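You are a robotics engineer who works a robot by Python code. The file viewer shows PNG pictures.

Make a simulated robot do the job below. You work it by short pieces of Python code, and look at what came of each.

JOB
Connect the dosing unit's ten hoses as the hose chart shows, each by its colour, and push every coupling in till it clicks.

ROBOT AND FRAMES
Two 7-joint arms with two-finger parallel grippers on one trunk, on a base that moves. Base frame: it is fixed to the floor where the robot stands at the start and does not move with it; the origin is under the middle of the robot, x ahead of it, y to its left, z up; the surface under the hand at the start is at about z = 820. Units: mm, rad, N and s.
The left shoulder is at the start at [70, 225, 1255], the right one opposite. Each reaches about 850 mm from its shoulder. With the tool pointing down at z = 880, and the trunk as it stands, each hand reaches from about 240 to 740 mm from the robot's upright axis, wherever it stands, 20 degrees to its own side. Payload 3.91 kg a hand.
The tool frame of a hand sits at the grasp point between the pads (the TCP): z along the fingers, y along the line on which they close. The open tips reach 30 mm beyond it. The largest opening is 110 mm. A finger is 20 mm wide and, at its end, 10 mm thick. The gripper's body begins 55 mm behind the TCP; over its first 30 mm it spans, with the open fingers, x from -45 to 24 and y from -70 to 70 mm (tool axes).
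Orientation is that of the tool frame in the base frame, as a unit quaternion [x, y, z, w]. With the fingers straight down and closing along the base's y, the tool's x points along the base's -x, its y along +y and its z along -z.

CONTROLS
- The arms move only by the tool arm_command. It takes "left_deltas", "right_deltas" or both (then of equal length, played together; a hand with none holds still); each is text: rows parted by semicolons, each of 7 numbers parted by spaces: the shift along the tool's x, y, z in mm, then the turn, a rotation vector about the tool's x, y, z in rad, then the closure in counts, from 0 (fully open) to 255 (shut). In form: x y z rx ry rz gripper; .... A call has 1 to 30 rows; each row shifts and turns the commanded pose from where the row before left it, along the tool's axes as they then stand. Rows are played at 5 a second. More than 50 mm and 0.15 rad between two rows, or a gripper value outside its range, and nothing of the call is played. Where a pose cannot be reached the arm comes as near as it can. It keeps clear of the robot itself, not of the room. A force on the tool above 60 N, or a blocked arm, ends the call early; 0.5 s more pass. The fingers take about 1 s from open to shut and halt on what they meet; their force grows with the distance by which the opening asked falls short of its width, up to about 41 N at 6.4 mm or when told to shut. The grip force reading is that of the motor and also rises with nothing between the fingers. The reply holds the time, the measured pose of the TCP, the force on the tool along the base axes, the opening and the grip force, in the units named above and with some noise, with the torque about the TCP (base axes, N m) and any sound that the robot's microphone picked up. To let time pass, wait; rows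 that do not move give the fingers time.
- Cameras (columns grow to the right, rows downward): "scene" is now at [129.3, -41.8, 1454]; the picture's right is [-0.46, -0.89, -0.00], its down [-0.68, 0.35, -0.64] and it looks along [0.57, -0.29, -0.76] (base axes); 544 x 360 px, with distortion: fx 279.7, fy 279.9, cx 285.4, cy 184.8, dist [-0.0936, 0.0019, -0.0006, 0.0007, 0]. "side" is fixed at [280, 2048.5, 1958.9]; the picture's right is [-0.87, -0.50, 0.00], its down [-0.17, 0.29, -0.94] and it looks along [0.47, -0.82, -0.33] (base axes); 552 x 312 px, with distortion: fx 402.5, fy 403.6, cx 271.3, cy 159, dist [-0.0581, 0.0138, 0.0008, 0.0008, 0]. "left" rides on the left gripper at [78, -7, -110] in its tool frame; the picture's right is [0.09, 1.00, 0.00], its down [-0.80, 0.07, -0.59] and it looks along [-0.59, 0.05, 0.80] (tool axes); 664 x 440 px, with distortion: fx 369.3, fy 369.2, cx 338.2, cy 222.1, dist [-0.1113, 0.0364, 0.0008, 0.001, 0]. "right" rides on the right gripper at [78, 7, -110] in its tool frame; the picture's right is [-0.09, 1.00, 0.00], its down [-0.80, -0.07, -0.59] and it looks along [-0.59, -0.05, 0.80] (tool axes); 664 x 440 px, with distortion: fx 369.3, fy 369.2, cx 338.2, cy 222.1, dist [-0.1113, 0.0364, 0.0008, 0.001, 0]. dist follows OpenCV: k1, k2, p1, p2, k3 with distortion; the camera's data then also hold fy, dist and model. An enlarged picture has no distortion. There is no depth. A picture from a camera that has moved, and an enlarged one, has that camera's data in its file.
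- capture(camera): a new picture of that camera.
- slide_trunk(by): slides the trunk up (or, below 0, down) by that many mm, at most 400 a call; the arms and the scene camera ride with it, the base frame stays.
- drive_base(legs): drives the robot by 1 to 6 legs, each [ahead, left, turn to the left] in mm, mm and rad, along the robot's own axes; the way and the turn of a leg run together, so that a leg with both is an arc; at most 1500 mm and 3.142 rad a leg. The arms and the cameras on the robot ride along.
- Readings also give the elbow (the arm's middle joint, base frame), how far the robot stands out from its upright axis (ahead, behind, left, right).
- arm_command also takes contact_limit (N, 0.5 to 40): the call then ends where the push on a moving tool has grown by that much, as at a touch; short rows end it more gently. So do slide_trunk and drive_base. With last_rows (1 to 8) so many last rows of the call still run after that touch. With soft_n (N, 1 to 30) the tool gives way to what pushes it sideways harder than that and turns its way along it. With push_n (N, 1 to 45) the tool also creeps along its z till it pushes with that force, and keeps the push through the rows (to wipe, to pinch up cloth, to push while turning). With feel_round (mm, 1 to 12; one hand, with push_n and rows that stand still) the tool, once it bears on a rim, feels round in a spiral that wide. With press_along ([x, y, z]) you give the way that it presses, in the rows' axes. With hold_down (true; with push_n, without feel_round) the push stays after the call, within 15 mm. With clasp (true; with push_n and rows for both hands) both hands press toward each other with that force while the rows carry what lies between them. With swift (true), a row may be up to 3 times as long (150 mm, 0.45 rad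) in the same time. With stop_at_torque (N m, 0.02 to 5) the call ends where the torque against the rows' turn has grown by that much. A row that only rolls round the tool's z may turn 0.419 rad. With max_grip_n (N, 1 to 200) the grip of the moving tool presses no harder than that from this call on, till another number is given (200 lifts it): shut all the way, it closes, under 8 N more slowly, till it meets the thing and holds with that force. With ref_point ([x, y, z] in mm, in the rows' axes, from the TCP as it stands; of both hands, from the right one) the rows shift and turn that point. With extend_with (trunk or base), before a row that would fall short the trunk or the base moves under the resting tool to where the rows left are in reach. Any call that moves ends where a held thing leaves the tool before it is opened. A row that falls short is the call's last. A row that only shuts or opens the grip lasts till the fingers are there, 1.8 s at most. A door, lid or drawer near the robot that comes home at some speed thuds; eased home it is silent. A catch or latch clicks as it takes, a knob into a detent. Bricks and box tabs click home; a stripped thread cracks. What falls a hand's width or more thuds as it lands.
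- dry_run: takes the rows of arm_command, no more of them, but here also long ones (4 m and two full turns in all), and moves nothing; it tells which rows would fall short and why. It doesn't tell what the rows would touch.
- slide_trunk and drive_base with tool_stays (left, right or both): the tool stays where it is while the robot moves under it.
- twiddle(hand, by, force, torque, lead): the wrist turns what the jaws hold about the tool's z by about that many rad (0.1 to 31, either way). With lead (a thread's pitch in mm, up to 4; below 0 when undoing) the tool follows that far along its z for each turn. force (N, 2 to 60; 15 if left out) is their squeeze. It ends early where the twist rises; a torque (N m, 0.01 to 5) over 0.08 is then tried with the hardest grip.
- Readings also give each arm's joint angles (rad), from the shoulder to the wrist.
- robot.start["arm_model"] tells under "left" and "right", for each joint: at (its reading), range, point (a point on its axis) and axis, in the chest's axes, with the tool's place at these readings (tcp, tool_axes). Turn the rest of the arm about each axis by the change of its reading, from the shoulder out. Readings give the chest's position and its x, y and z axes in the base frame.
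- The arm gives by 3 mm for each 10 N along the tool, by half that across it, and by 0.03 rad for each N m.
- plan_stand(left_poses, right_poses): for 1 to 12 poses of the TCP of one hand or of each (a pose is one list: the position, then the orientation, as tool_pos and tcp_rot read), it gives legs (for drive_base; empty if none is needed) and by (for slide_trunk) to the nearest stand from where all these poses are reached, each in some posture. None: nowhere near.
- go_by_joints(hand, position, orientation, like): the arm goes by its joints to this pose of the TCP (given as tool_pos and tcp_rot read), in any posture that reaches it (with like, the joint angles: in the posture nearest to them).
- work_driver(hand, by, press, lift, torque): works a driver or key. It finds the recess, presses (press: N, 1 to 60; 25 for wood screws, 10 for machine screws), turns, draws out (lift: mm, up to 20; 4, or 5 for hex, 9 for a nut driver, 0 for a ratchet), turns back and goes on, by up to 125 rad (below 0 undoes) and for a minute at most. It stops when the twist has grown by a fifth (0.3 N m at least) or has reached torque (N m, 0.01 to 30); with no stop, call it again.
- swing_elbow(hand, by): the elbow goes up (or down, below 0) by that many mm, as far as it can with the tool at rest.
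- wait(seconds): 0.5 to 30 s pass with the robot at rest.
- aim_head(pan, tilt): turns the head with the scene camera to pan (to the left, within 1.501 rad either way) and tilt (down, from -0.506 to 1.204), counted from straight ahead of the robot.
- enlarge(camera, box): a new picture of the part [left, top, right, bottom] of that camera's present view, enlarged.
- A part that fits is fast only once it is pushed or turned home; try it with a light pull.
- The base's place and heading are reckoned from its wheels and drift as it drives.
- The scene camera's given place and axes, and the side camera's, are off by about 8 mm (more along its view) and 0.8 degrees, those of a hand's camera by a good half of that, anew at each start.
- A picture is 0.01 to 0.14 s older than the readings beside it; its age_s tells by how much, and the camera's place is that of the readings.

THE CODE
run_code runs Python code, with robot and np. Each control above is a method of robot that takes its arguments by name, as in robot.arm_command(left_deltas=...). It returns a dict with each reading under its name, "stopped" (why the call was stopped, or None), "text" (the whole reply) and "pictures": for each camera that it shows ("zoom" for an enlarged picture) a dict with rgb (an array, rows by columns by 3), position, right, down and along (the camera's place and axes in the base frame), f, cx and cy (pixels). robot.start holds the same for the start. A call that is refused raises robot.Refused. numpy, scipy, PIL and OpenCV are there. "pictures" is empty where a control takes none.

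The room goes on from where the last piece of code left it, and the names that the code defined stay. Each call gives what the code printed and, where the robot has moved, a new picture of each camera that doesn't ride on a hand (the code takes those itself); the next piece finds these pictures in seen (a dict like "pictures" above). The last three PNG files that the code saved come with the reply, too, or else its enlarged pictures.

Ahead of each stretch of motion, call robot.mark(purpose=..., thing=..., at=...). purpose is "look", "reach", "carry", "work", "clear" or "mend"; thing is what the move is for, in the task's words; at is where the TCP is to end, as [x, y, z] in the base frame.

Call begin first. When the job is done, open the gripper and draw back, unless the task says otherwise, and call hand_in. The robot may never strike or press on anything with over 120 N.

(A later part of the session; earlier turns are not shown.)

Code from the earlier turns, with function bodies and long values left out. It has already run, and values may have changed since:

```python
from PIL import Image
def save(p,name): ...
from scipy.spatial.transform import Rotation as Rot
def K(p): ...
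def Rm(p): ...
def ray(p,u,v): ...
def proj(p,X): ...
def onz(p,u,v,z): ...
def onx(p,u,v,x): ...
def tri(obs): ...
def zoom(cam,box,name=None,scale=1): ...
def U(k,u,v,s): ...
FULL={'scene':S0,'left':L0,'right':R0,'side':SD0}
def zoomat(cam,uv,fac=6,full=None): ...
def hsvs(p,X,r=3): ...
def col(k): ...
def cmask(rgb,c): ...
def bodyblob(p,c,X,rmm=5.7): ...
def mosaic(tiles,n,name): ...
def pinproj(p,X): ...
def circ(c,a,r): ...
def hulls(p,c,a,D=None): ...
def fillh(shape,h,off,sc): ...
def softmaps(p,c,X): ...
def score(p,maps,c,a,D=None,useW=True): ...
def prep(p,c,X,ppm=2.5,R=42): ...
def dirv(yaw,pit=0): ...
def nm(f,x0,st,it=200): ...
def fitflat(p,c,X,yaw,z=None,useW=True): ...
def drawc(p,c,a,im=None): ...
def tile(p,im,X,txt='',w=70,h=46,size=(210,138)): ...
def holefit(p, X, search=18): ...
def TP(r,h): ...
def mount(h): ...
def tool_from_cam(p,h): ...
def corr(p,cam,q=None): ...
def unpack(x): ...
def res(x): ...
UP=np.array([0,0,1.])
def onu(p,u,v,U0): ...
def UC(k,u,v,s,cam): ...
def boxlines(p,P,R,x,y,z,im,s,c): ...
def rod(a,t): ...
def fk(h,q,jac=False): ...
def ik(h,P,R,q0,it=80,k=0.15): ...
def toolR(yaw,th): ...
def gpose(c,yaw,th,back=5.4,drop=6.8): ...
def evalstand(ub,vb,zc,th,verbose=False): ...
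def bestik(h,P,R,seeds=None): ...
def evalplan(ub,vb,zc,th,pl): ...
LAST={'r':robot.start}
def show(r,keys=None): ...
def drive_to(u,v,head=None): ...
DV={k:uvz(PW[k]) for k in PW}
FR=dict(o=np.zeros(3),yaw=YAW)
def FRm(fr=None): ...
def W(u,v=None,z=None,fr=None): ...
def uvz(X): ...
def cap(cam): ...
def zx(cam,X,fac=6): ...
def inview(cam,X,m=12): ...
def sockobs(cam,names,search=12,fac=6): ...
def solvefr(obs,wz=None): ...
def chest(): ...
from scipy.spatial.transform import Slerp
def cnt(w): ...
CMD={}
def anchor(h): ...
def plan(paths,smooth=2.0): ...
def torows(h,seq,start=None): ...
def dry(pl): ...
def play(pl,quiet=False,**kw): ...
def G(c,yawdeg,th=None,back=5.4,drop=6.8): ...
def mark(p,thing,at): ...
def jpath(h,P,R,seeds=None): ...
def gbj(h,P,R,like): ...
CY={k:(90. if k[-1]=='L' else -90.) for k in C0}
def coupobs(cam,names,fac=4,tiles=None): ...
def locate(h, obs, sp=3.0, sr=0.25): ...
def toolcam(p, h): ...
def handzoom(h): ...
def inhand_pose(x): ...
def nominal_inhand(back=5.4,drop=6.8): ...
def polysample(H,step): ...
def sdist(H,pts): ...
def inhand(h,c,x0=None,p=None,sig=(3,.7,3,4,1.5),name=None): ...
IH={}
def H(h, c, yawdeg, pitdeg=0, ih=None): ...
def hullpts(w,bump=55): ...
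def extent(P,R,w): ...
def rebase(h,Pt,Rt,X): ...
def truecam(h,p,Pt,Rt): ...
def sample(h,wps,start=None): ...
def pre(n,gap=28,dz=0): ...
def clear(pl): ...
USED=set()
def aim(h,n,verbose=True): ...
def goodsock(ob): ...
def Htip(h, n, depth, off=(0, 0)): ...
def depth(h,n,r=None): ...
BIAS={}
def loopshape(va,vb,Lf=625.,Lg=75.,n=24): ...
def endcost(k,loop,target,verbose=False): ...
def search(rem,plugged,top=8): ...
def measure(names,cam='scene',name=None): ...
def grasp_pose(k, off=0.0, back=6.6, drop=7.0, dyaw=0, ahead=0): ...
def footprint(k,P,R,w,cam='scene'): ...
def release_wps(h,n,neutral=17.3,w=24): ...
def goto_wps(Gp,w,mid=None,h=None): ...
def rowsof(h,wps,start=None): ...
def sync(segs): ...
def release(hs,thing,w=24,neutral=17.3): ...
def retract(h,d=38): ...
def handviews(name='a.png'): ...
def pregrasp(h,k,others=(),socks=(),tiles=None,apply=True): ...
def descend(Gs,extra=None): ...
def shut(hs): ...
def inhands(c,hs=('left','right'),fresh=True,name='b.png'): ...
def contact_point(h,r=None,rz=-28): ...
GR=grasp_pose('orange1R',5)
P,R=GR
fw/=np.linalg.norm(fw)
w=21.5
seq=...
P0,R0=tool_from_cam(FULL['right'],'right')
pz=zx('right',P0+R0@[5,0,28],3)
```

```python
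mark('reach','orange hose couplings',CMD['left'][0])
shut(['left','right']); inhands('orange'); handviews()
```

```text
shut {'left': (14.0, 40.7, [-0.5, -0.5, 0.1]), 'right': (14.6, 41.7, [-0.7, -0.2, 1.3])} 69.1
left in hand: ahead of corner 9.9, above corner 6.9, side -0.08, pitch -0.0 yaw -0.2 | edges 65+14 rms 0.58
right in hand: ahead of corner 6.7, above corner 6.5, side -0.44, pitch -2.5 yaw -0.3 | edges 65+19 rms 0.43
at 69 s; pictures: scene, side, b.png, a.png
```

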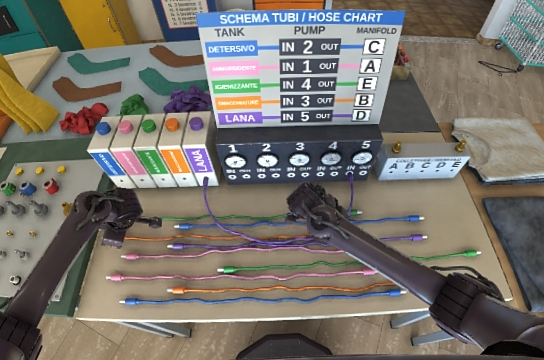

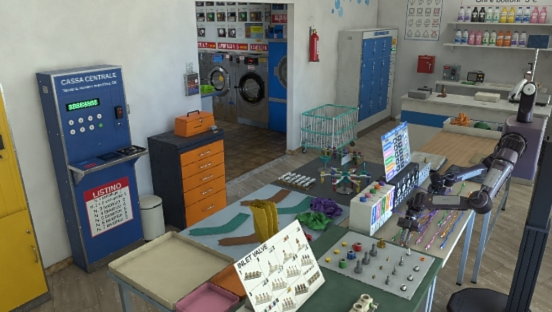

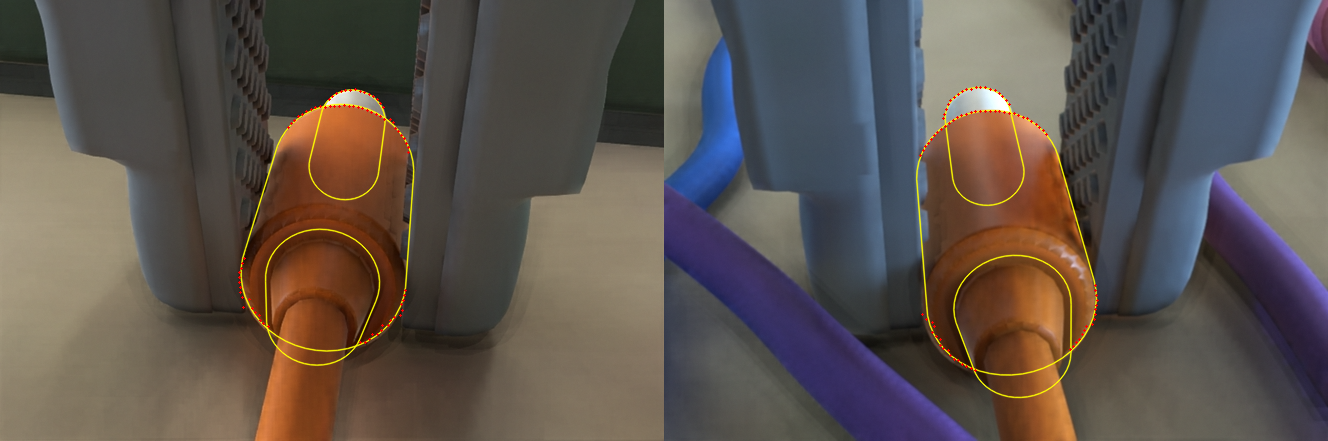

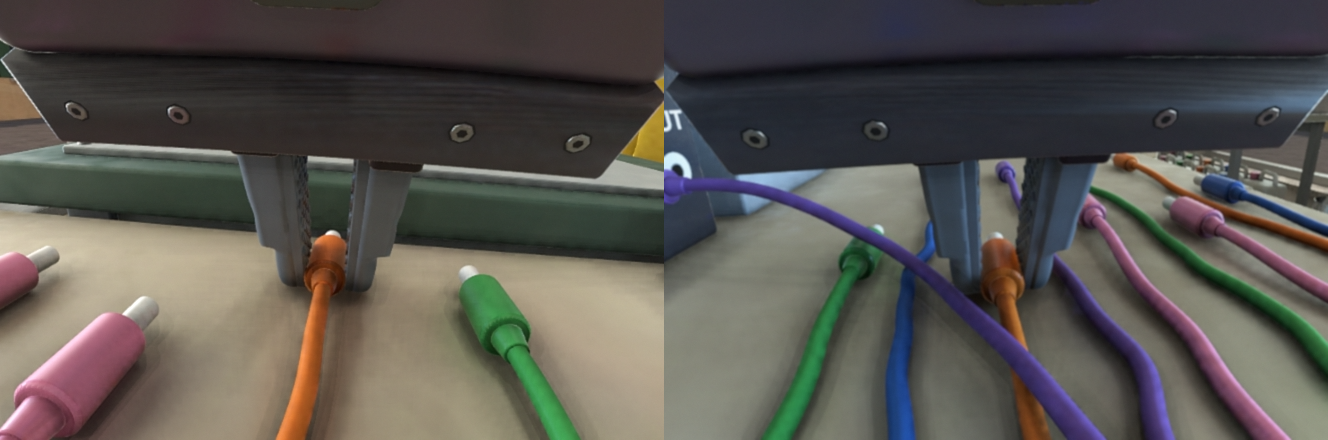

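```python
def held(h): cc,a=inhand_pose(IH[h]); return uvz(CMD[h][0]+CMD[h][1]@cc)
def span(pl):
    E={}
    for h,s in pl.items():
        cc,a=inhand_pose(IH[h]); E[h]=np.array([P+R@(cc-a*22) for P,R,w in s])
    print('span',np.linalg.norm(E['left']-E['right'],axis=1).round().astype(int).tolist())
def cw(h,c,yaw,v=36,pit=0): return (*H(h,c,yaw,pit),0,v)
segs=[{'left':[cw('left',[562,193,880],86,22)],'right':[cw('right',[560,-459,880],-84,22)]},
 {'left':[cw('left',[495,178,935],68,30)],'right':[cw('right',[495,-452,935],-62,30)]},
 {'left':[cw('left',[535,30,1020],15)],'right':[cw('right',[535,-340,1020],-12)]},
 {'left':[cw('left',[625,4,955],0)],'right':[cw('right',[625,-319,955],0)]},
 {'left':[cw('left',pre('Torange'),0,26)],'right':[cw('right',pre('3IN'),0,26)]}]
pl=plan(sync(segs)); clear(pl); span(pl); print(dry(pl))
```

```text
left max u [625, 622, 617, 605, 585, 561, 545, 533, 525, 530, 534, 538, 542, 548, 565, 590, 615, 636, 650, 664, 677, 687, 691] min z 825
right max u [624, 621, 616, 604, 584, 561, 545, 531, 527, 532, 536, 540, 544, 550, 568, 593, 619, 639, 654, 667, 681, 690, 694] min z 825
span [619, 615, 611, 606, 601, 595, 581, 555, 523, 492, 461, 430, 399, 371, 352, 340, 330, 324, 322, 322, 321, 321, 321]
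(23, 'every row is in reach')
at 69 s; pictures: scene, side
```

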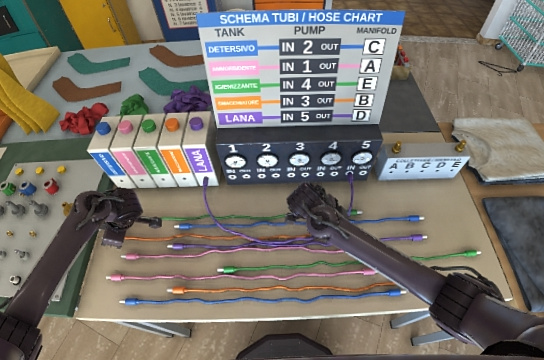

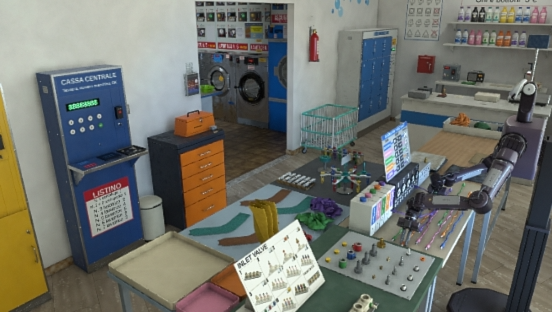

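```python
segs=[{'left':[cw('left',[563,196,885],87,22)],'right':[cw('right',[561,-461,885],-85,22)]},
 {'left':[cw('left',[492,192,945],68,30)],'right':[cw('right',[492,-459,945],-64,30)]}]
pl=plan(sync(segs)); span(pl); d=dry(pl); print(d)
mark('carry','orange hose to SMACCHIATORE tank and pump 3 IN',pl['left'][-1][0])
if 'every' in d[1]: r=play(pl)
cap('scene'); zoom('scene',[90,130,460,360],'a.png',2); cap('side'); zoom('side',[345,140,500,255],'b.png',2)
```

```text
span [619, 618, 616, 614, 613, 612, 611, 611, 611]
(9, 'every row is in reach')
t 72.1 stopped: None
  left [486.68 175.57 968.2 ] F [0.2, 0.0, 0.1] w 14.3 g 41.2 q [-0.321, 0.593, 0.302, 2.012, -1.178, -1.461, 2.33]
  right [ 485.09 -446.12  967.7 ] F [0.1, 0.3, -0.8] w 14.6 g 40.7 q [0.244, 0.637, -1.012, 2.089, 0.113, -1.972, 1.983]
  ["left joints allow a turn about the tool's z of: [5.585, -2.967]", "right joints allow a turn about the tool's z of: [1.222, -1.396]"]
  err left [ 1.86  1.11 -0.25] [-0.2  -0.14 -0.23]
  err right [-0.87 -0.51 -1.73] [-0.36 -0.17 -0.3 ]
at 73 s; pictures: scene, side, a.png, b.png
```

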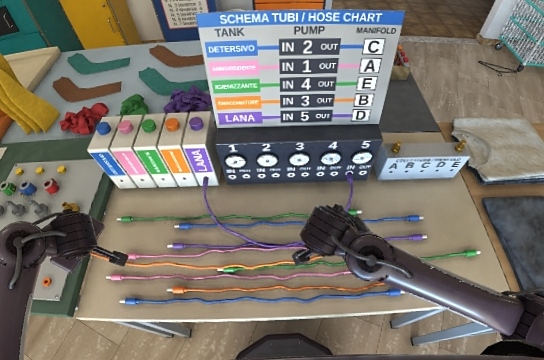

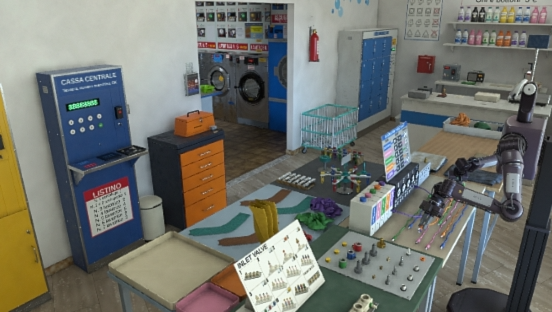

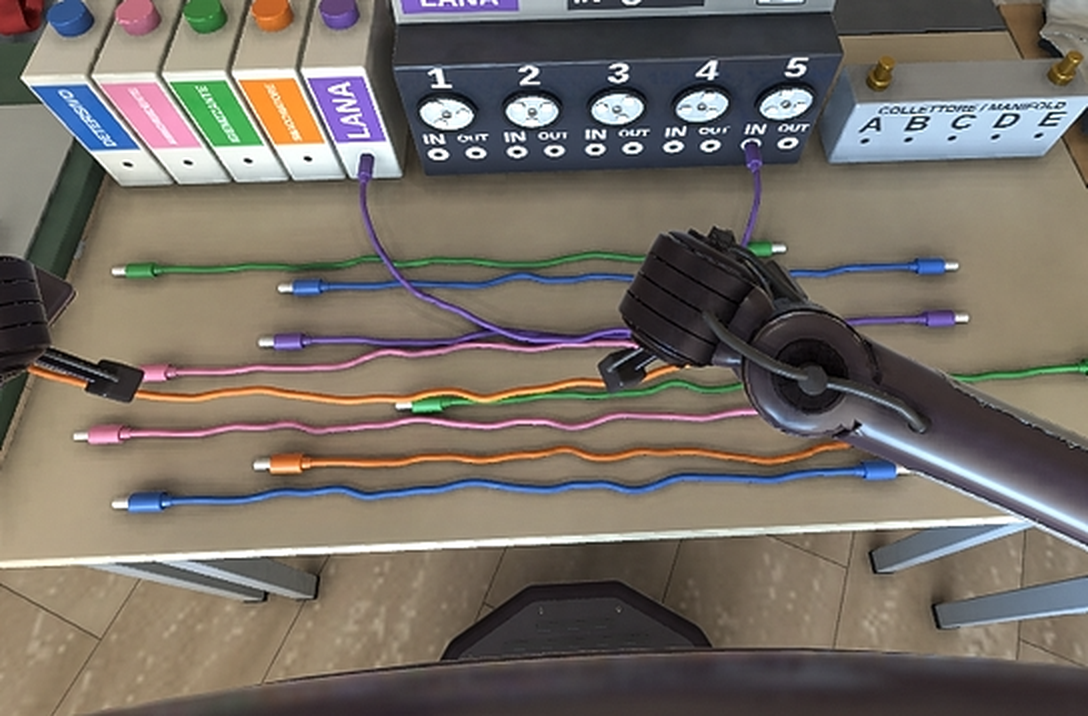

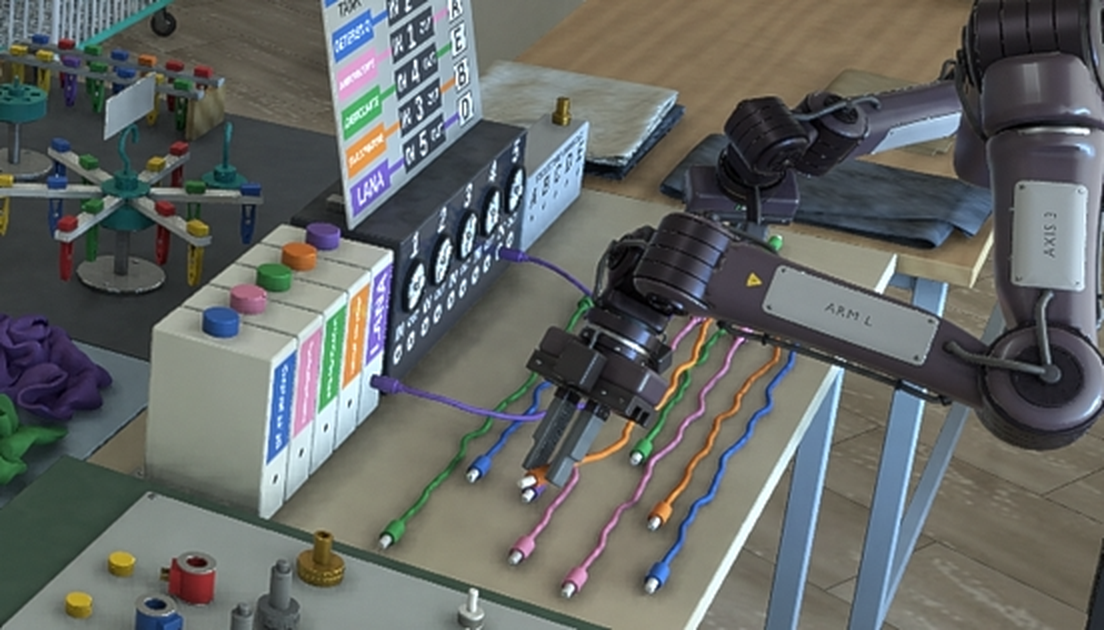

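```python
segs=[{'left':[cw('left',[535,30,1020],15)],'right':[cw('right',[535,-340,1020],-12)]},
 {'left':[cw('left',[625,4,955],0)],'right':[cw('right',[625,-319,955],0)]},
 {'left':[cw('left',pre('Torange'),0,24)],'right':[cw('right',pre('3IN'),0,24)]}]
pl=plan(sync(segs),2.5); d=dry(pl); print(d)
mark('carry','orange hose to SMACCHIATORE tank and pump 3 IN',pl['left'][-1][0])
if 'every' in d[1]: r=play(pl)
inhands('orange',fresh=False); handviews()
AL=aim('left','Torange'); AR=aim('right','3IN')
cap('scene'); zoom('scene',[90,130,460,360],'c.png',2)
```

```text
(18, 'every row is in reach')
t 76.6 stopped: None
  left [667.7    1.89 888.3 ] F [-0.1, 0.4, -0.2] w 14.1 g 41.2 q [0.122, 0.656, -0.4, 1.59, -0.459, -0.784, 1.025]
  right [ 669.92 -319.78  887.4 ] F [-0.1, 0.7, 0.7] w 14.6 g 40.7 q [0.422, 0.309, -0.923, 1.456, -0.131, -1.124, 1.082]
  ["left joints allow a turn about the tool's z of: [5.236, -2.443]", "right joints allow a turn about the tool's z of: [2.094, -6.109]"]
  err left [ 2.05 -0.92  1.45] [-0.04 -0.1  -0.16]
  err right [ 0.01 -2.31 -0.43] [-0.26 -0.04 -0.3 ]
left in hand: ahead of corner 10.1, above corner 6.5, side 0.03, pitch -0.7 yaw 0.2 | edges 67+15 rms 0.28
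right in hand: ahead of corner 5.9, above corner 6.7, side -0.22, pitch -2.7 yaw -0.8 | edges 69+11 rms 0.37
left [('Tpink', 68), ('Tgreen', 68), ('Torange', 72), ('1IN', 67)] res 0.22 
  tip-hole [-27.98   0.68  -0.39] axis yaw 0.0 pitch 0.7 true-cmd [-0.1   0.6  -0.33] [0.03 0.03 0.04]
right [('1OUT', 64), ('2IN', 65), ('2OUT', 65), ('4IN', 65), ('4OUT', 65)] res 0.32 
  tip-hole [-29.52  -1.77  -0.04] axis yaw -1.1 pitch 0.4 true-cmd [-0.75 -1.3  -0.44] [ 0.08 -0.03 -0.03]
at 77 s; pictures: scene, side, b.png, a.png, c.png
```

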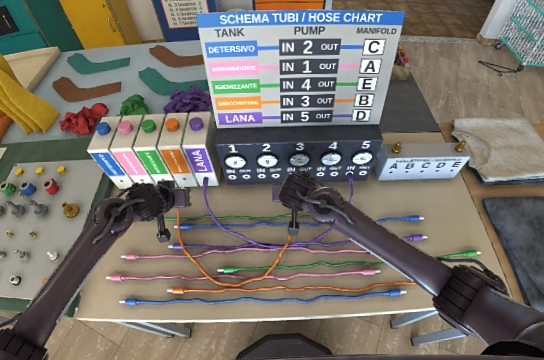

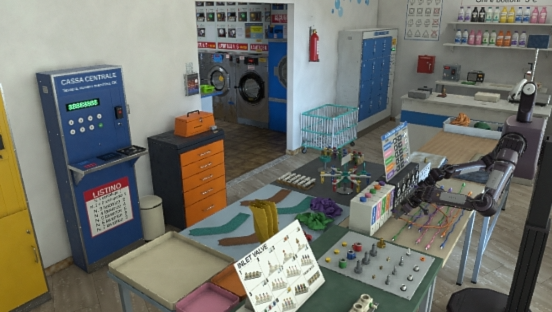

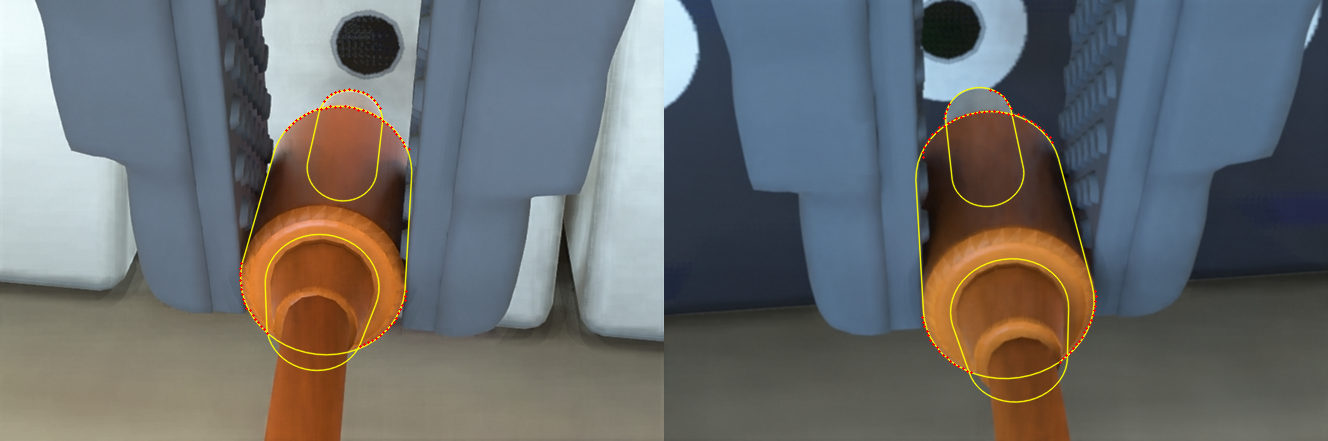

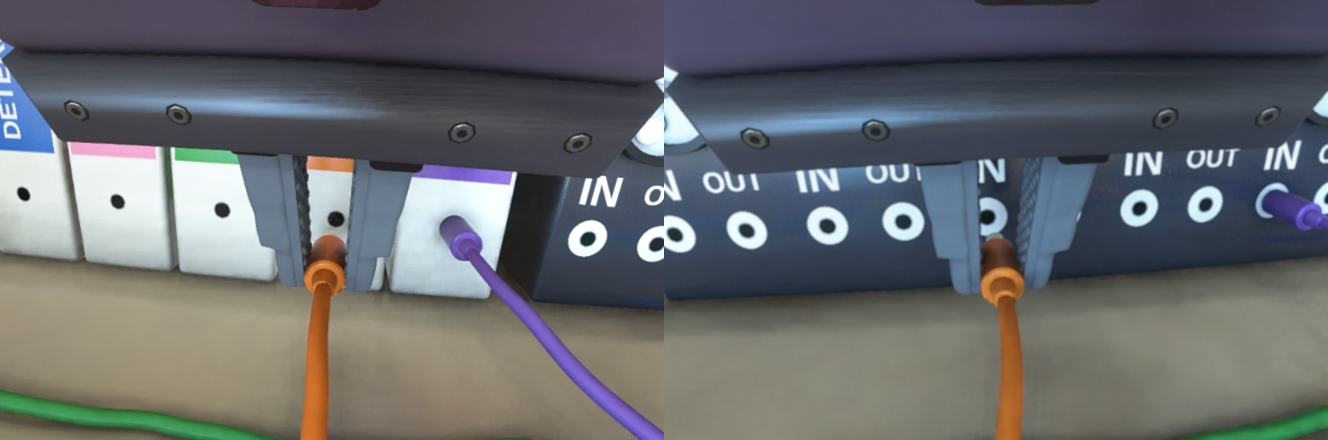

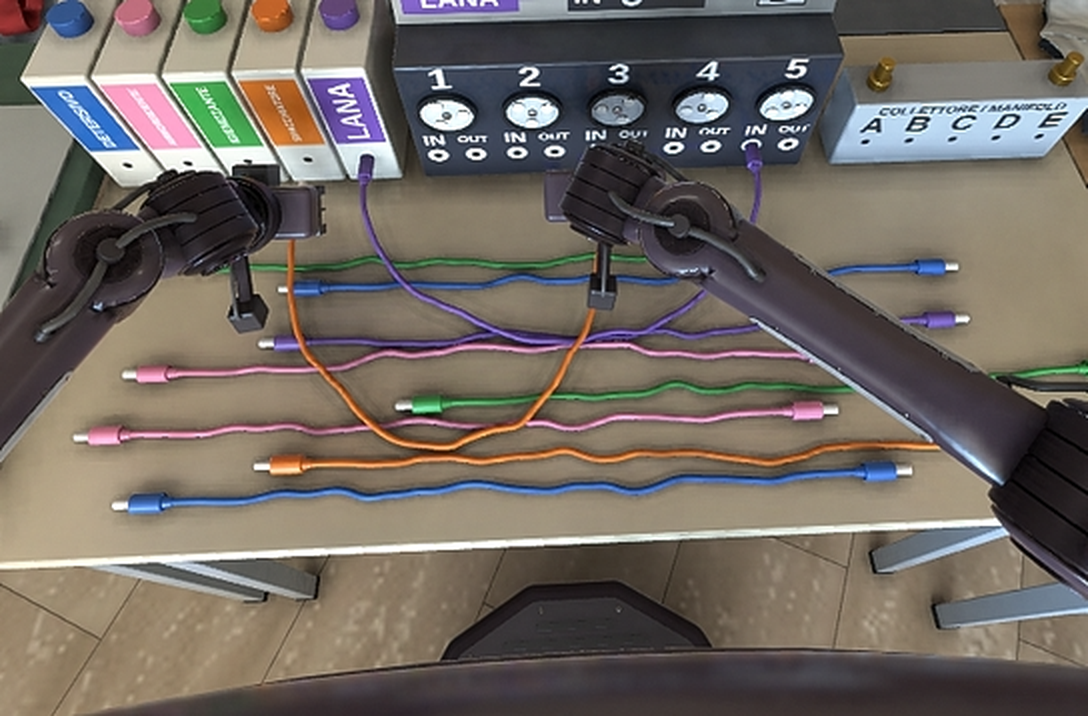

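```python
def enter(T,A):
    for h in T: CMD[h][0],CMD[h][1]=A[h][0],A[h][1]; BIAS[h]=A[h][0]-TP(LAST['r'],h)[0]
    ds=[-24,-19,-14,-9.5,-5.5,-2,1,4,7]
    pl={}
    for h,n in T.items():
        P0,R0,_=CMD[h]; seq=[]
        for i,d in enumerate(ds):
            P,R=Htip(h,n,d); k=max(0,1-(i+1)/3); e=(P0-Htip(h,n,-28)[0])@FRm()*[0,1,1]
            seq.append((P+k*FRm()@e,Slerp([0,1],Rot.from_matrix([R,R0]))(k).as_matrix(),0))
        pl[h]=seq
    r=play(pl,quiet=True,contact_limit=9)
    print('enter',r['stopped'],{h:(depth(h,n).round(1),r[h+'_contact_force']) for h,n in T.items()}); return r
def heard(r): return [l for l in r['text'].split('\n') if l.startswith('heard')]
def push(T,ds=(11,15,19,22,25,27.5,29.5),lim=30):
    r=play({h:[(*Htip(h,n,d),0) for d in ds] for h,n in T.items()},quiet=True,contact_limit=lim)
    print('push',r['stopped'],heard(r),{h:(depth(h,n).round(1),r[h+'_contact_force']) for h,n in T.items()}); return r
def pull(T,ds=(24,19,15,12.5,12.5)):
    r=play({h:[(*Htip(h,n,d),0) for d in ds] for h,n in T.items()},quiet=True)
    print('pull',r['stopped'],heard(r),{h:(depth(h,n).round(1),(np.array(r[h+'_contact_force'])@FRm()).round(1)) for h,n in T.items()}); return r
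def zooms(name='b.png'):
    Image.fromarray(np.hstack([handzoom(h)['rgb'][::-1,::-1] for h in('left','right')])).save(name)
T={'left':'Torange','right':'3IN'}
mark('work','push orange couplings into SMACCHIATORE tank and pump 3 IN',Htip('left','Torange',16)[0])
r=enter(T,{'left':AL,'right':AR})
if not r['stopped']: r=push(T)
zooms(); AL=aim('left',T['left']); AR=aim('right',T['right'])
```

```text
enter None {'left': (array([ 6.3,  1. , -1.2]), [-2.6, 0.1, -1.4]), 'right': (array([ 6. ,  0.4, -0.7]), [-1.7, 0.0, -1.3])}
push None ['heard: snap, snap'] {'left': (array([17.4,  0.7, -2. ]), [-18.9, 3.1, 0.6]), 'right': (array([18.2, -1.1, -0.5]), [-18.0, -0.3, 0.8])}
left [('Tpink', 67), ('Tgreen', 67), ('1IN', 66)] res 0.17 
  tip-hole [17.43  0.12 -0.52] axis yaw -0.1 pitch -0.7 true-cmd [-11.76   0.16   0.1 ] [0.04 0.   0.12]
right [('1OUT', 64), ('2IN', 64), ('2OUT', 64), ('3OUT', 65), ('4IN', 65), ('4OUT', 65)] res 0.30 
  tip-hole [17.89 -0.19 -0.81] axis yaw -0.2 pitch -0.7 true-cmd [-11.33  -0.23  -0.31] [ 0.14 -0.    0.08]
at 81 s; pictures: scene, side, b.png
```

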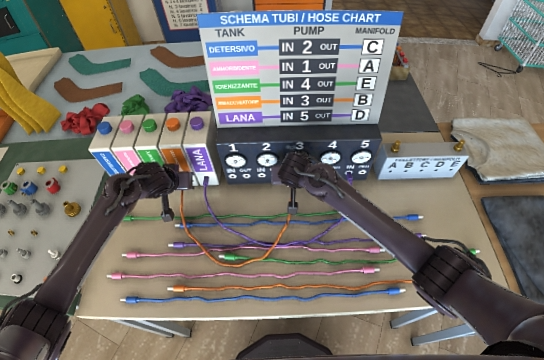

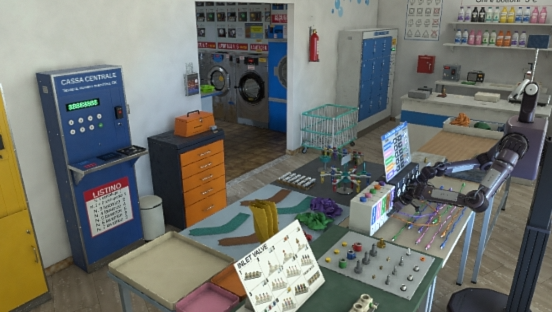

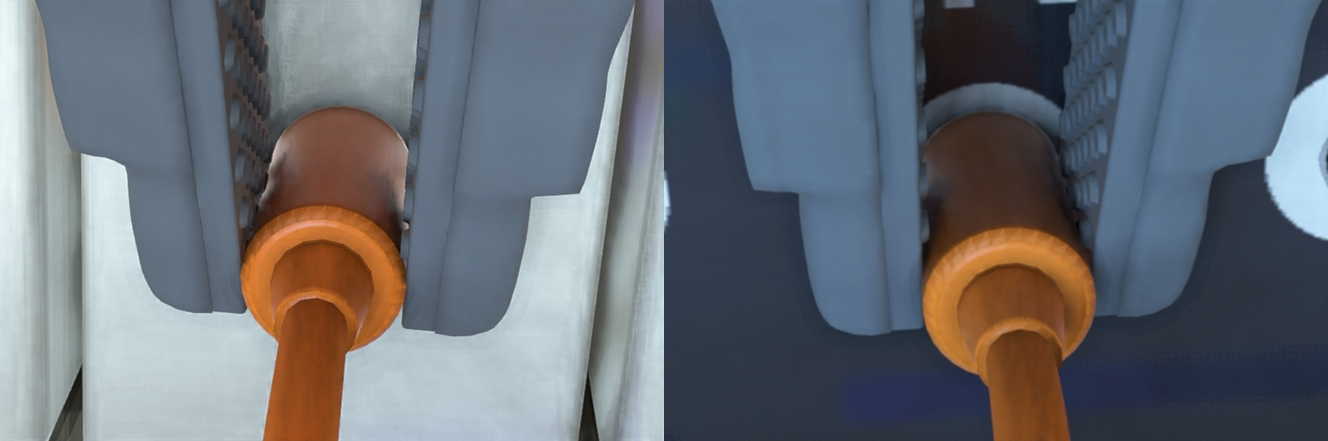

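```python
def finish(T,thing):
    mark('work','check '+thing+' with a light pull',CMD[next(iter(T))][0]); r=pull(T)
    ok=all(depth(h,n)[0]>15 and np.array(r[h+'_contact_force'])@FRm()[:,0]>2.5 for h,n in T.items())
    if ok: USED.update(T.values()); release(T,thing)
    return ok
print(finish(T,'orange hose'))
cap('scene'); zoom('scene',[140,175,270,261],'a.png',2); handviews('b.png'); zoom('scene',[150,190,480,330],'c.png',2)
```

```text
pull None [] {'left': (array([17.6, -0.4, -1.4]), array([ 4. ,  0.3, -2.3])), 'right': (array([18. , -0.7,  0. ]), array([ 7. , -0.2, -0.7]))}
released {'left': (24.2, [-0.5, 0.0, -0.3]), 'right': (24.6, [0.3, -1.0, 1.3])} None
True
at 83 s; pictures: scene, side, a.png, b.png, c.png
```

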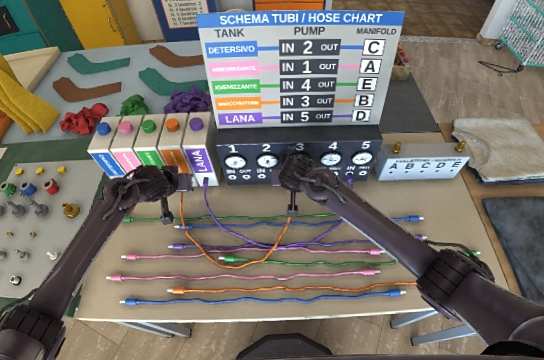

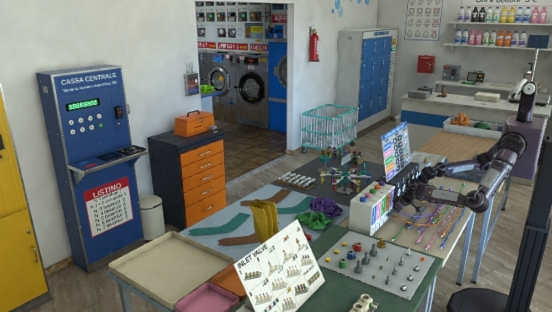

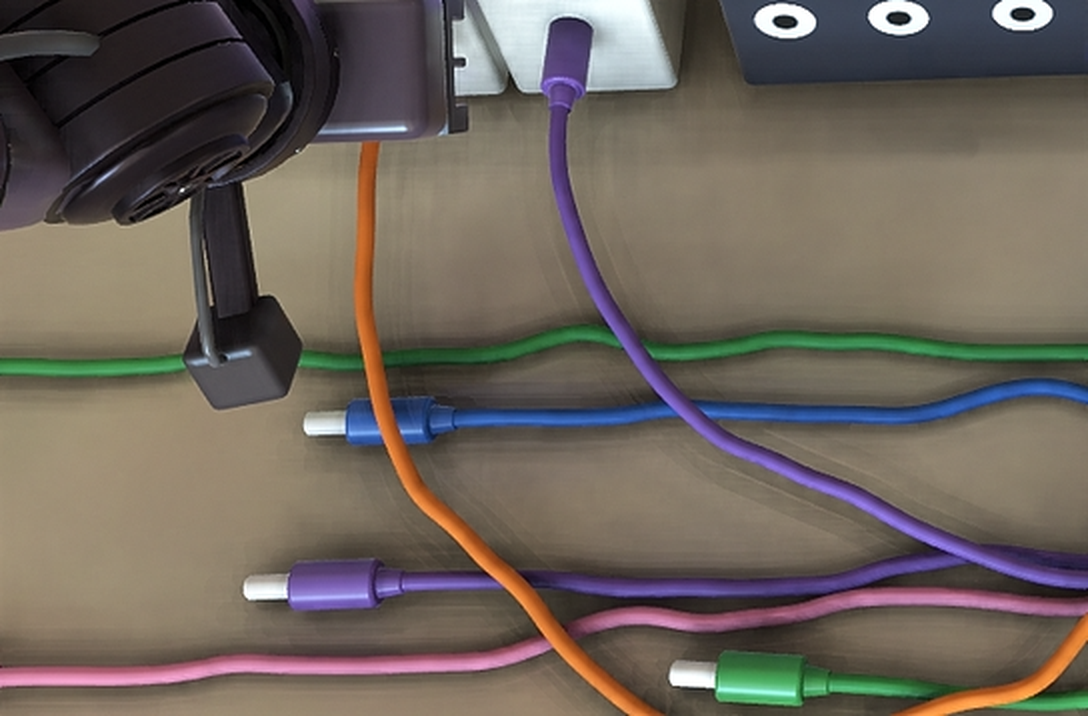

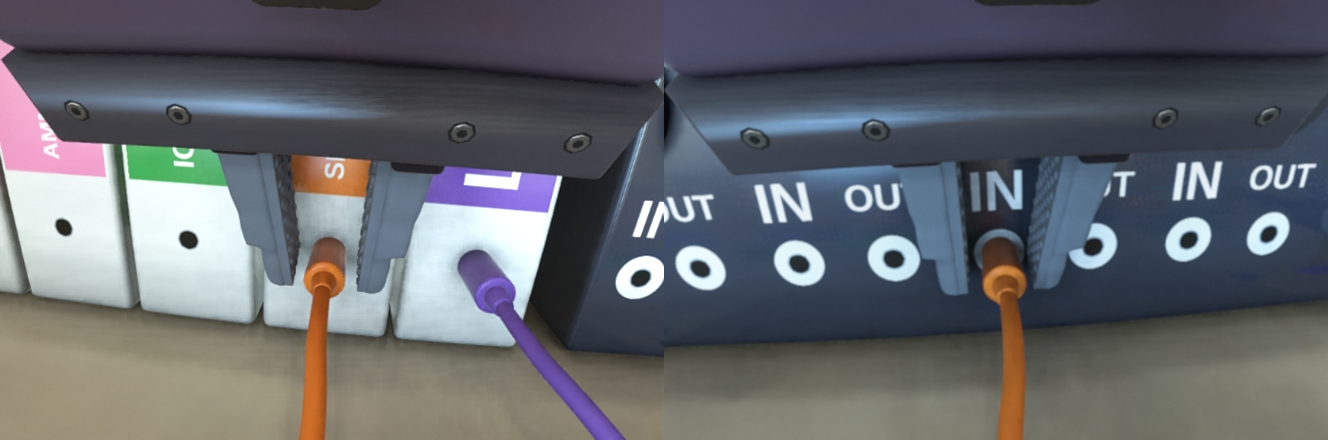

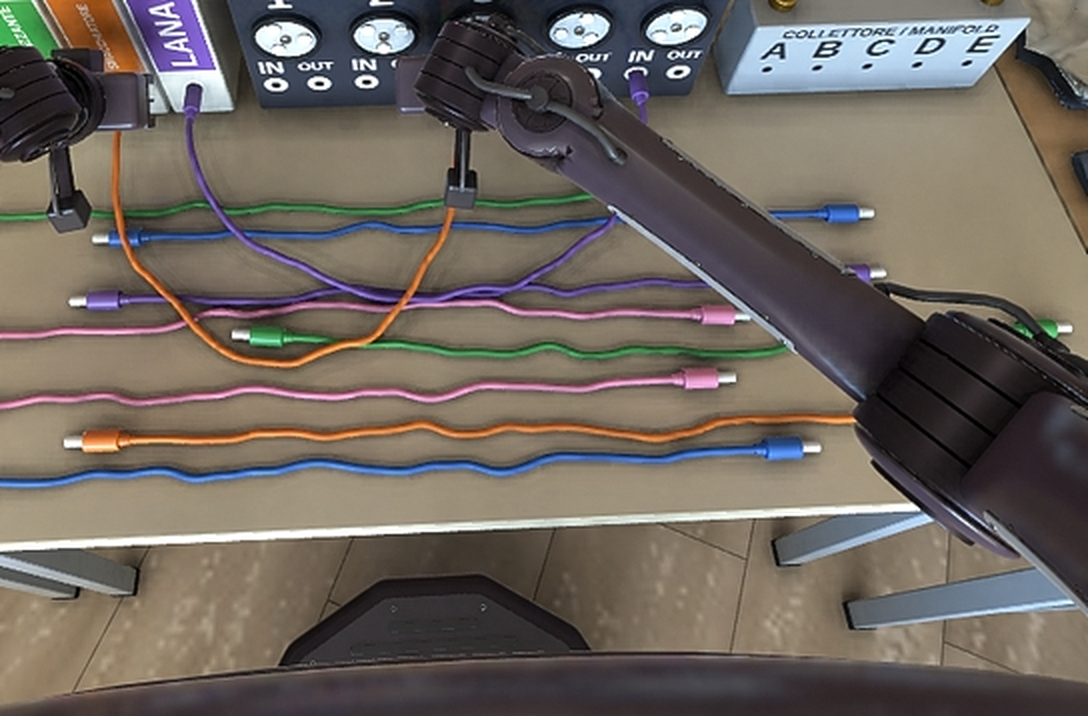

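```python
DV['green2L']=np.array([503,-135,826.6])
measure(['blue1R','purple2L','green2L','pink1L','pink1R','pink2R'],name='c.png')
GL=grasp_pose('blue1L',-3.5); GR=grasp_pose('blue1R'); WL,WR=26,32
def fwd(R): f=R[:,2]*[1,1,0]; return f/np.linalg.norm(f)
def over_wps(Gp,w,ahead,hgt=32):
    P,R=Gp; return [(P+fwd(R)*ahead+UP*66,R,w,40),(P+fwd(R)*ahead+UP*hgt,R,w,16)]
pl=plan({'left':retract('left')+over_wps(GL,WL,36),'right':retract('right')+goto_wps(GR,WR)},1.5)
clear(pl); d=dry(pl); print(d)
Image.fromarray(footprint('blue1L',*GL,WL)).save('a.png')
```

```text
blue1R [ 601.76 -669.07  826.62] moved [-0.25  0.58] -91.1 2491
purple2L [543.87  -0.33 826.62] moved [-0.    0.37] 90.0 2837
green2L [ 505.99 -144.44  826.6 ] moved [ 2.99 -9.44] 84.1 3030
pink1L [516.78 126.47 826.62] moved [ 0.17 -0.12] 89.5 2817
pink1R [ 509.28 -531.79  826.62] moved [ 0.02 -0.04] -93.5 3110
pink2R [ 455.39 -505.46  826.62] moved [0.16 0.45] -90.3 3287
left max u [732, 723, 715, 709, 705, 699, 694, 689, 687, 684, 681, 677, 672, 667, 660, 656, 655, 655, 655] min z 852
right max u [737, 728, 719, 714, 709, 703, 697, 695, 692, 689, 685, 680, 675, 668, 661, 659, 659, 659, 659] min z 843
(19, 'every row is in reach')
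at 83 s; pictures: scene, side, c.png, a.png
```

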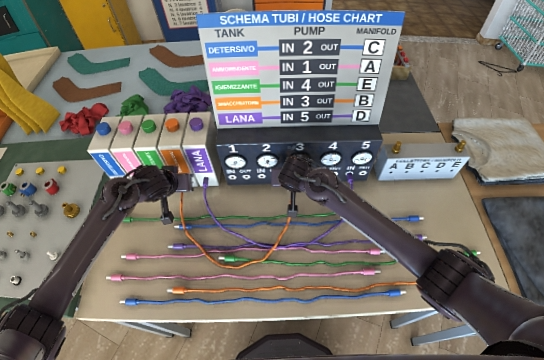

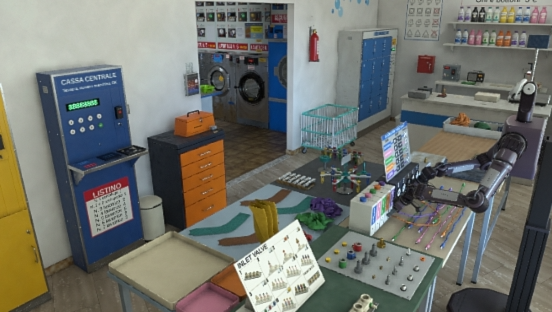

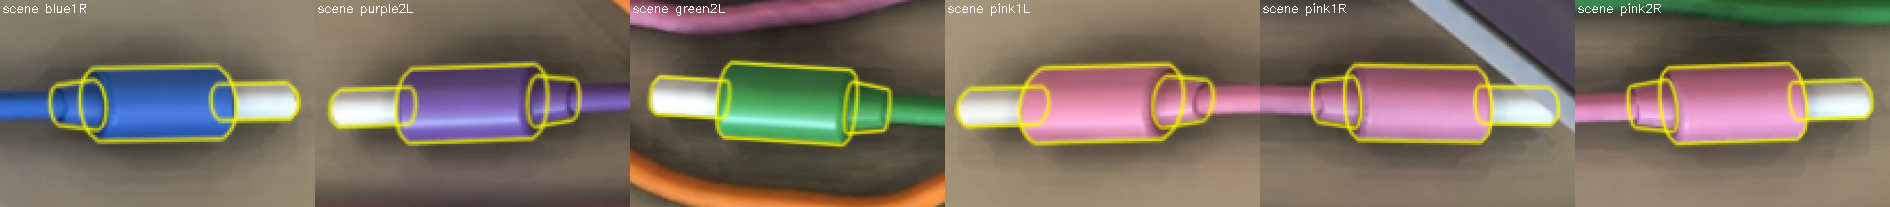

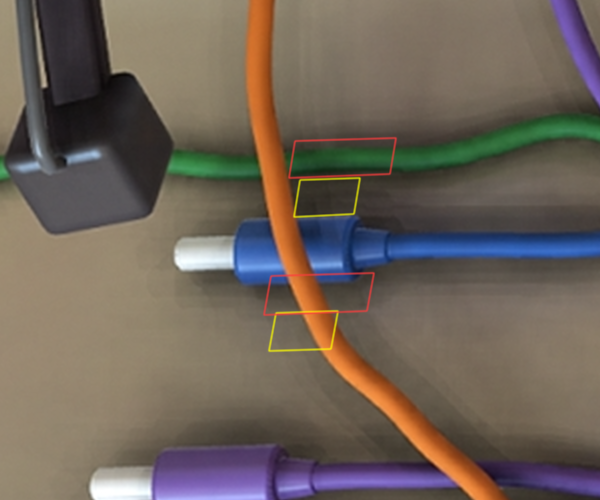

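```python
mark('reach','blue hose couplings',GL[0])
r=play(pl); handviews()
tiles=[]; A_=pregrasp('left','purple2L',['pink1L','green1L','pink2L'],['Tblue','Tpink','Tgreen'],tiles,apply=False); B_=pregrasp('right','blue1R',['purple2R','orange2R'],['A','B'],tiles,apply=False); mosaic(tiles,4,'b.png')
```

```text
t 87.9 stopped: None
  left [602.24  10.03 883.1 ] F [0.3, -0.6, 0.0] w 26.2 g 0.1 q [0.335, 0.456, -0.752, 1.426, 0.321, -1.749, 1.822]
  right [ 602.04 -637.66  873.  ] F [0.6, 0.6, -0.2] w 31.3 g 0.0 q [0.257, 0.515, -0.614, 1.395, 0.456, -1.648, 1.613]
  ["left joints allow a turn about the tool's z of: [1.92, -2.094]", "right joints allow a turn about the tool's z of: [2.269, -2.443]"]
  err left [ 2.62 -0.87  1.17] [-0.28  0.12  0.14]
  err right [-0.31 -0.27  0.14] [-0.08 -0.08  0.1 ]
left purple2L true-cmd [ 1.57 -1.97  0.07] true-reported [ 1.45 -2.11  0.95] rot [-0.26  0.14 -0.01] res 100.9 coupling-expected [ 0.14 -0.03] yaw 90.2 [('purple2L', 3848), ('pink1L', 2875), ('green1L', 0), ('pink2L', 2910)] ['Tblue', 'Tpink', 'Tgreen']
right blue1R true-cmd [ 0.34  0.13 -0.55] true-reported [ 0.5   1.4  -0.33] rot [0.01 0.05 0.08] res 0.2 coupling-expected [0.08 0.07] yaw -91.4 [('blue1R', 2816), ('purple2R', 3324)] ['B']
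at 88 s; pictures: scene, side, a.png, b.png
```

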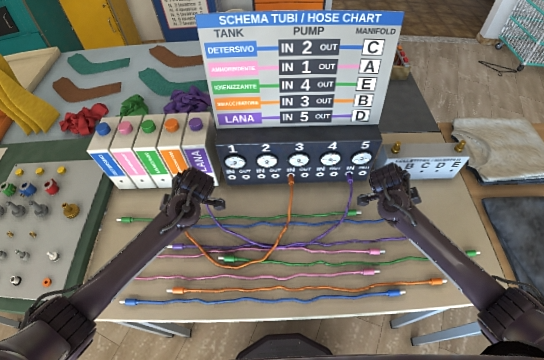

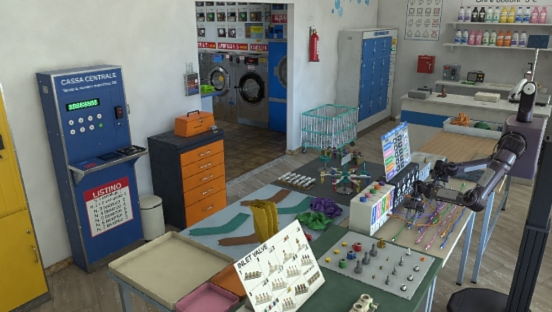

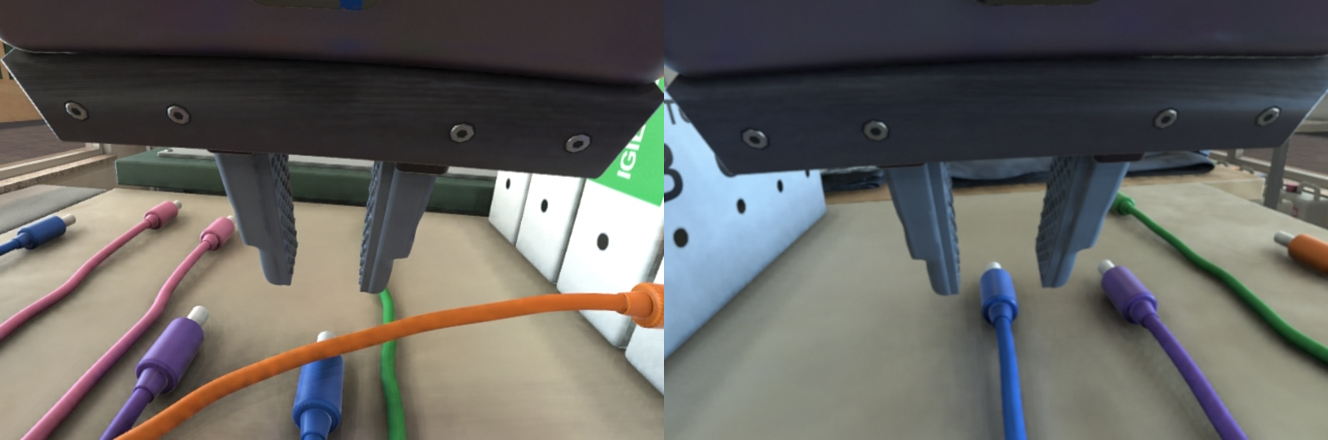

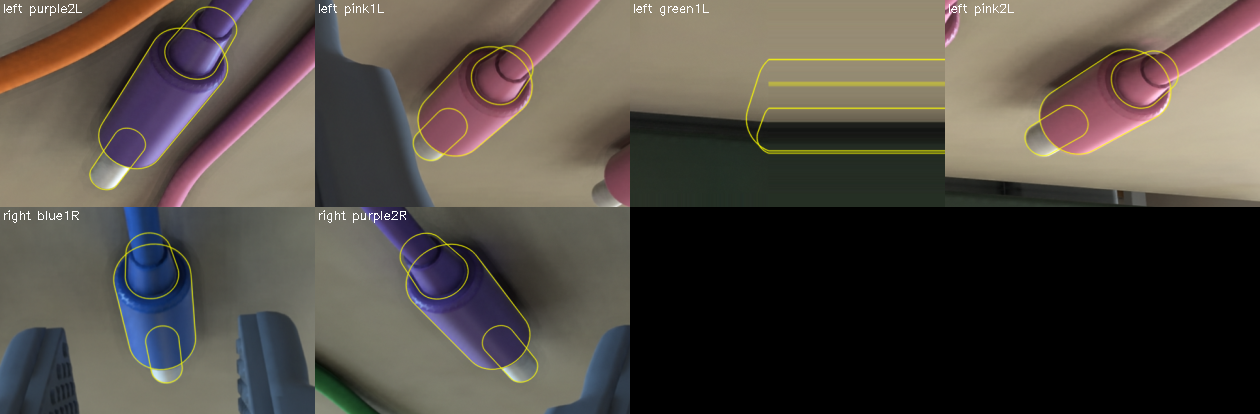

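```python
def pregrasp(h,k,others=(),socks=(),tiles=None,apply=True):
    cap(h); oc=coupobs(h,[k]+list(others),tiles=tiles); ob=goodsock(sockobs(h,[n for n in socks if n not in USED],7,4))
    oc=[o for i,o in enumerate(oc) if i==0 or (o[6]>2300 and np.linalg.norm(o[4]-DV[o[1]])<12)]
    Pt,Rt,x,e=locate(h,oc+ob,2.,0.25)
    pc=truecam(h,oc[0][2],Pt,Rt); c=uvz(onz(pc,*oc[0][3],826.6))
    print(h,k,'true-cmd',(Pt-CMD[h][0])@FRm(),'true-reported',x[:3]@FRm(),'rot',x[3:],'res',np.abs(e).max().round(1),'coupling-expected',(c-DV[k])[:2],'yaw',round(oc[0][5],1),[(o[1],round(o[6])) for o in oc],[o[1] for o in ob])
    if apply: CMD[h][0]=Pt; DV[k]=c
    return Pt,Rt,c
A_=pregrasp('left','purple2L',['pink1L','pink2L'],['Tblue','Tpink','Tgreen']); CMD['right'][0]=B_[0]
pz=truecam('left',zx('left',W(DV['blue1L']),2.5),A_[0],A_[1]); Image.fromarray(drawc(pz,W(DV['blue1L']),dirv(FR['yaw']+np.radians(CY['blue1L'])))[::-1,::-1]).save('c.png')
GL=grasp_pose('blue1L',-3.5); GR=grasp_pose('blue1R'); P,R=GL; f=fwd(R); nn=FRm()[:,0]
exL=[(P+f*36+UP*9-nn*1.5,R,WL,9),(P+f*35+UP*1.2-nn*1.5,R,WL,5),(P+f*24+UP*1.0,R,WL,7),(P+f*3+UP*1.0,R,WL,7),(P,R,WL,3)]
P2,R2=GR
pl=plan({'left':exL,'right':[(P2-R2[:,2]*9,R2,WR,9),(P2,R2,WR,4)]},1)
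r=play(pl); handviews(); zooms()
```

```text
left purple2L true-cmd [ 1.56 -2.01  0.09] true-reported [ 1.45 -2.15  0.97] rot [-0.22  0.16 -0.  ] res 0.5 coupling-expected [ 0.07 -0.06] yaw 90.2 [('purple2L', 3860), ('pink1L', 2695), ('pink2L', 2911)] ['Tblue', 'Tpink', 'Tgreen']
t 90.4 stopped: None
  left [601.47 -23.37 850.9 ] F [0.3, 1.0, 0.7] w 26.2 g 0.2 q [0.37, 0.37, -0.836, 1.302, 0.346, -1.703, 1.876]
  right [ 600.97 -655.4   851.2 ] F [-0.3, 0.7, -0.1] w 31.3 g 0.1 q [0.241, 0.489, -0.574, 1.318, 0.445, -1.566, 1.595]
  ["left joints allow a turn about the tool's z of: [2.269, -2.094]", "right joints allow a turn about the tool's z of: [2.793, -6.283]"]
  err left [1.89 1.72 0.97] [-0.13 -0.05  0.09]
  err right [-1.09 -1.95  1.27] [-0.08 -0.08  0.1 ]
at 90 s; pictures: scene, side, c.png, a.png, b.png
```

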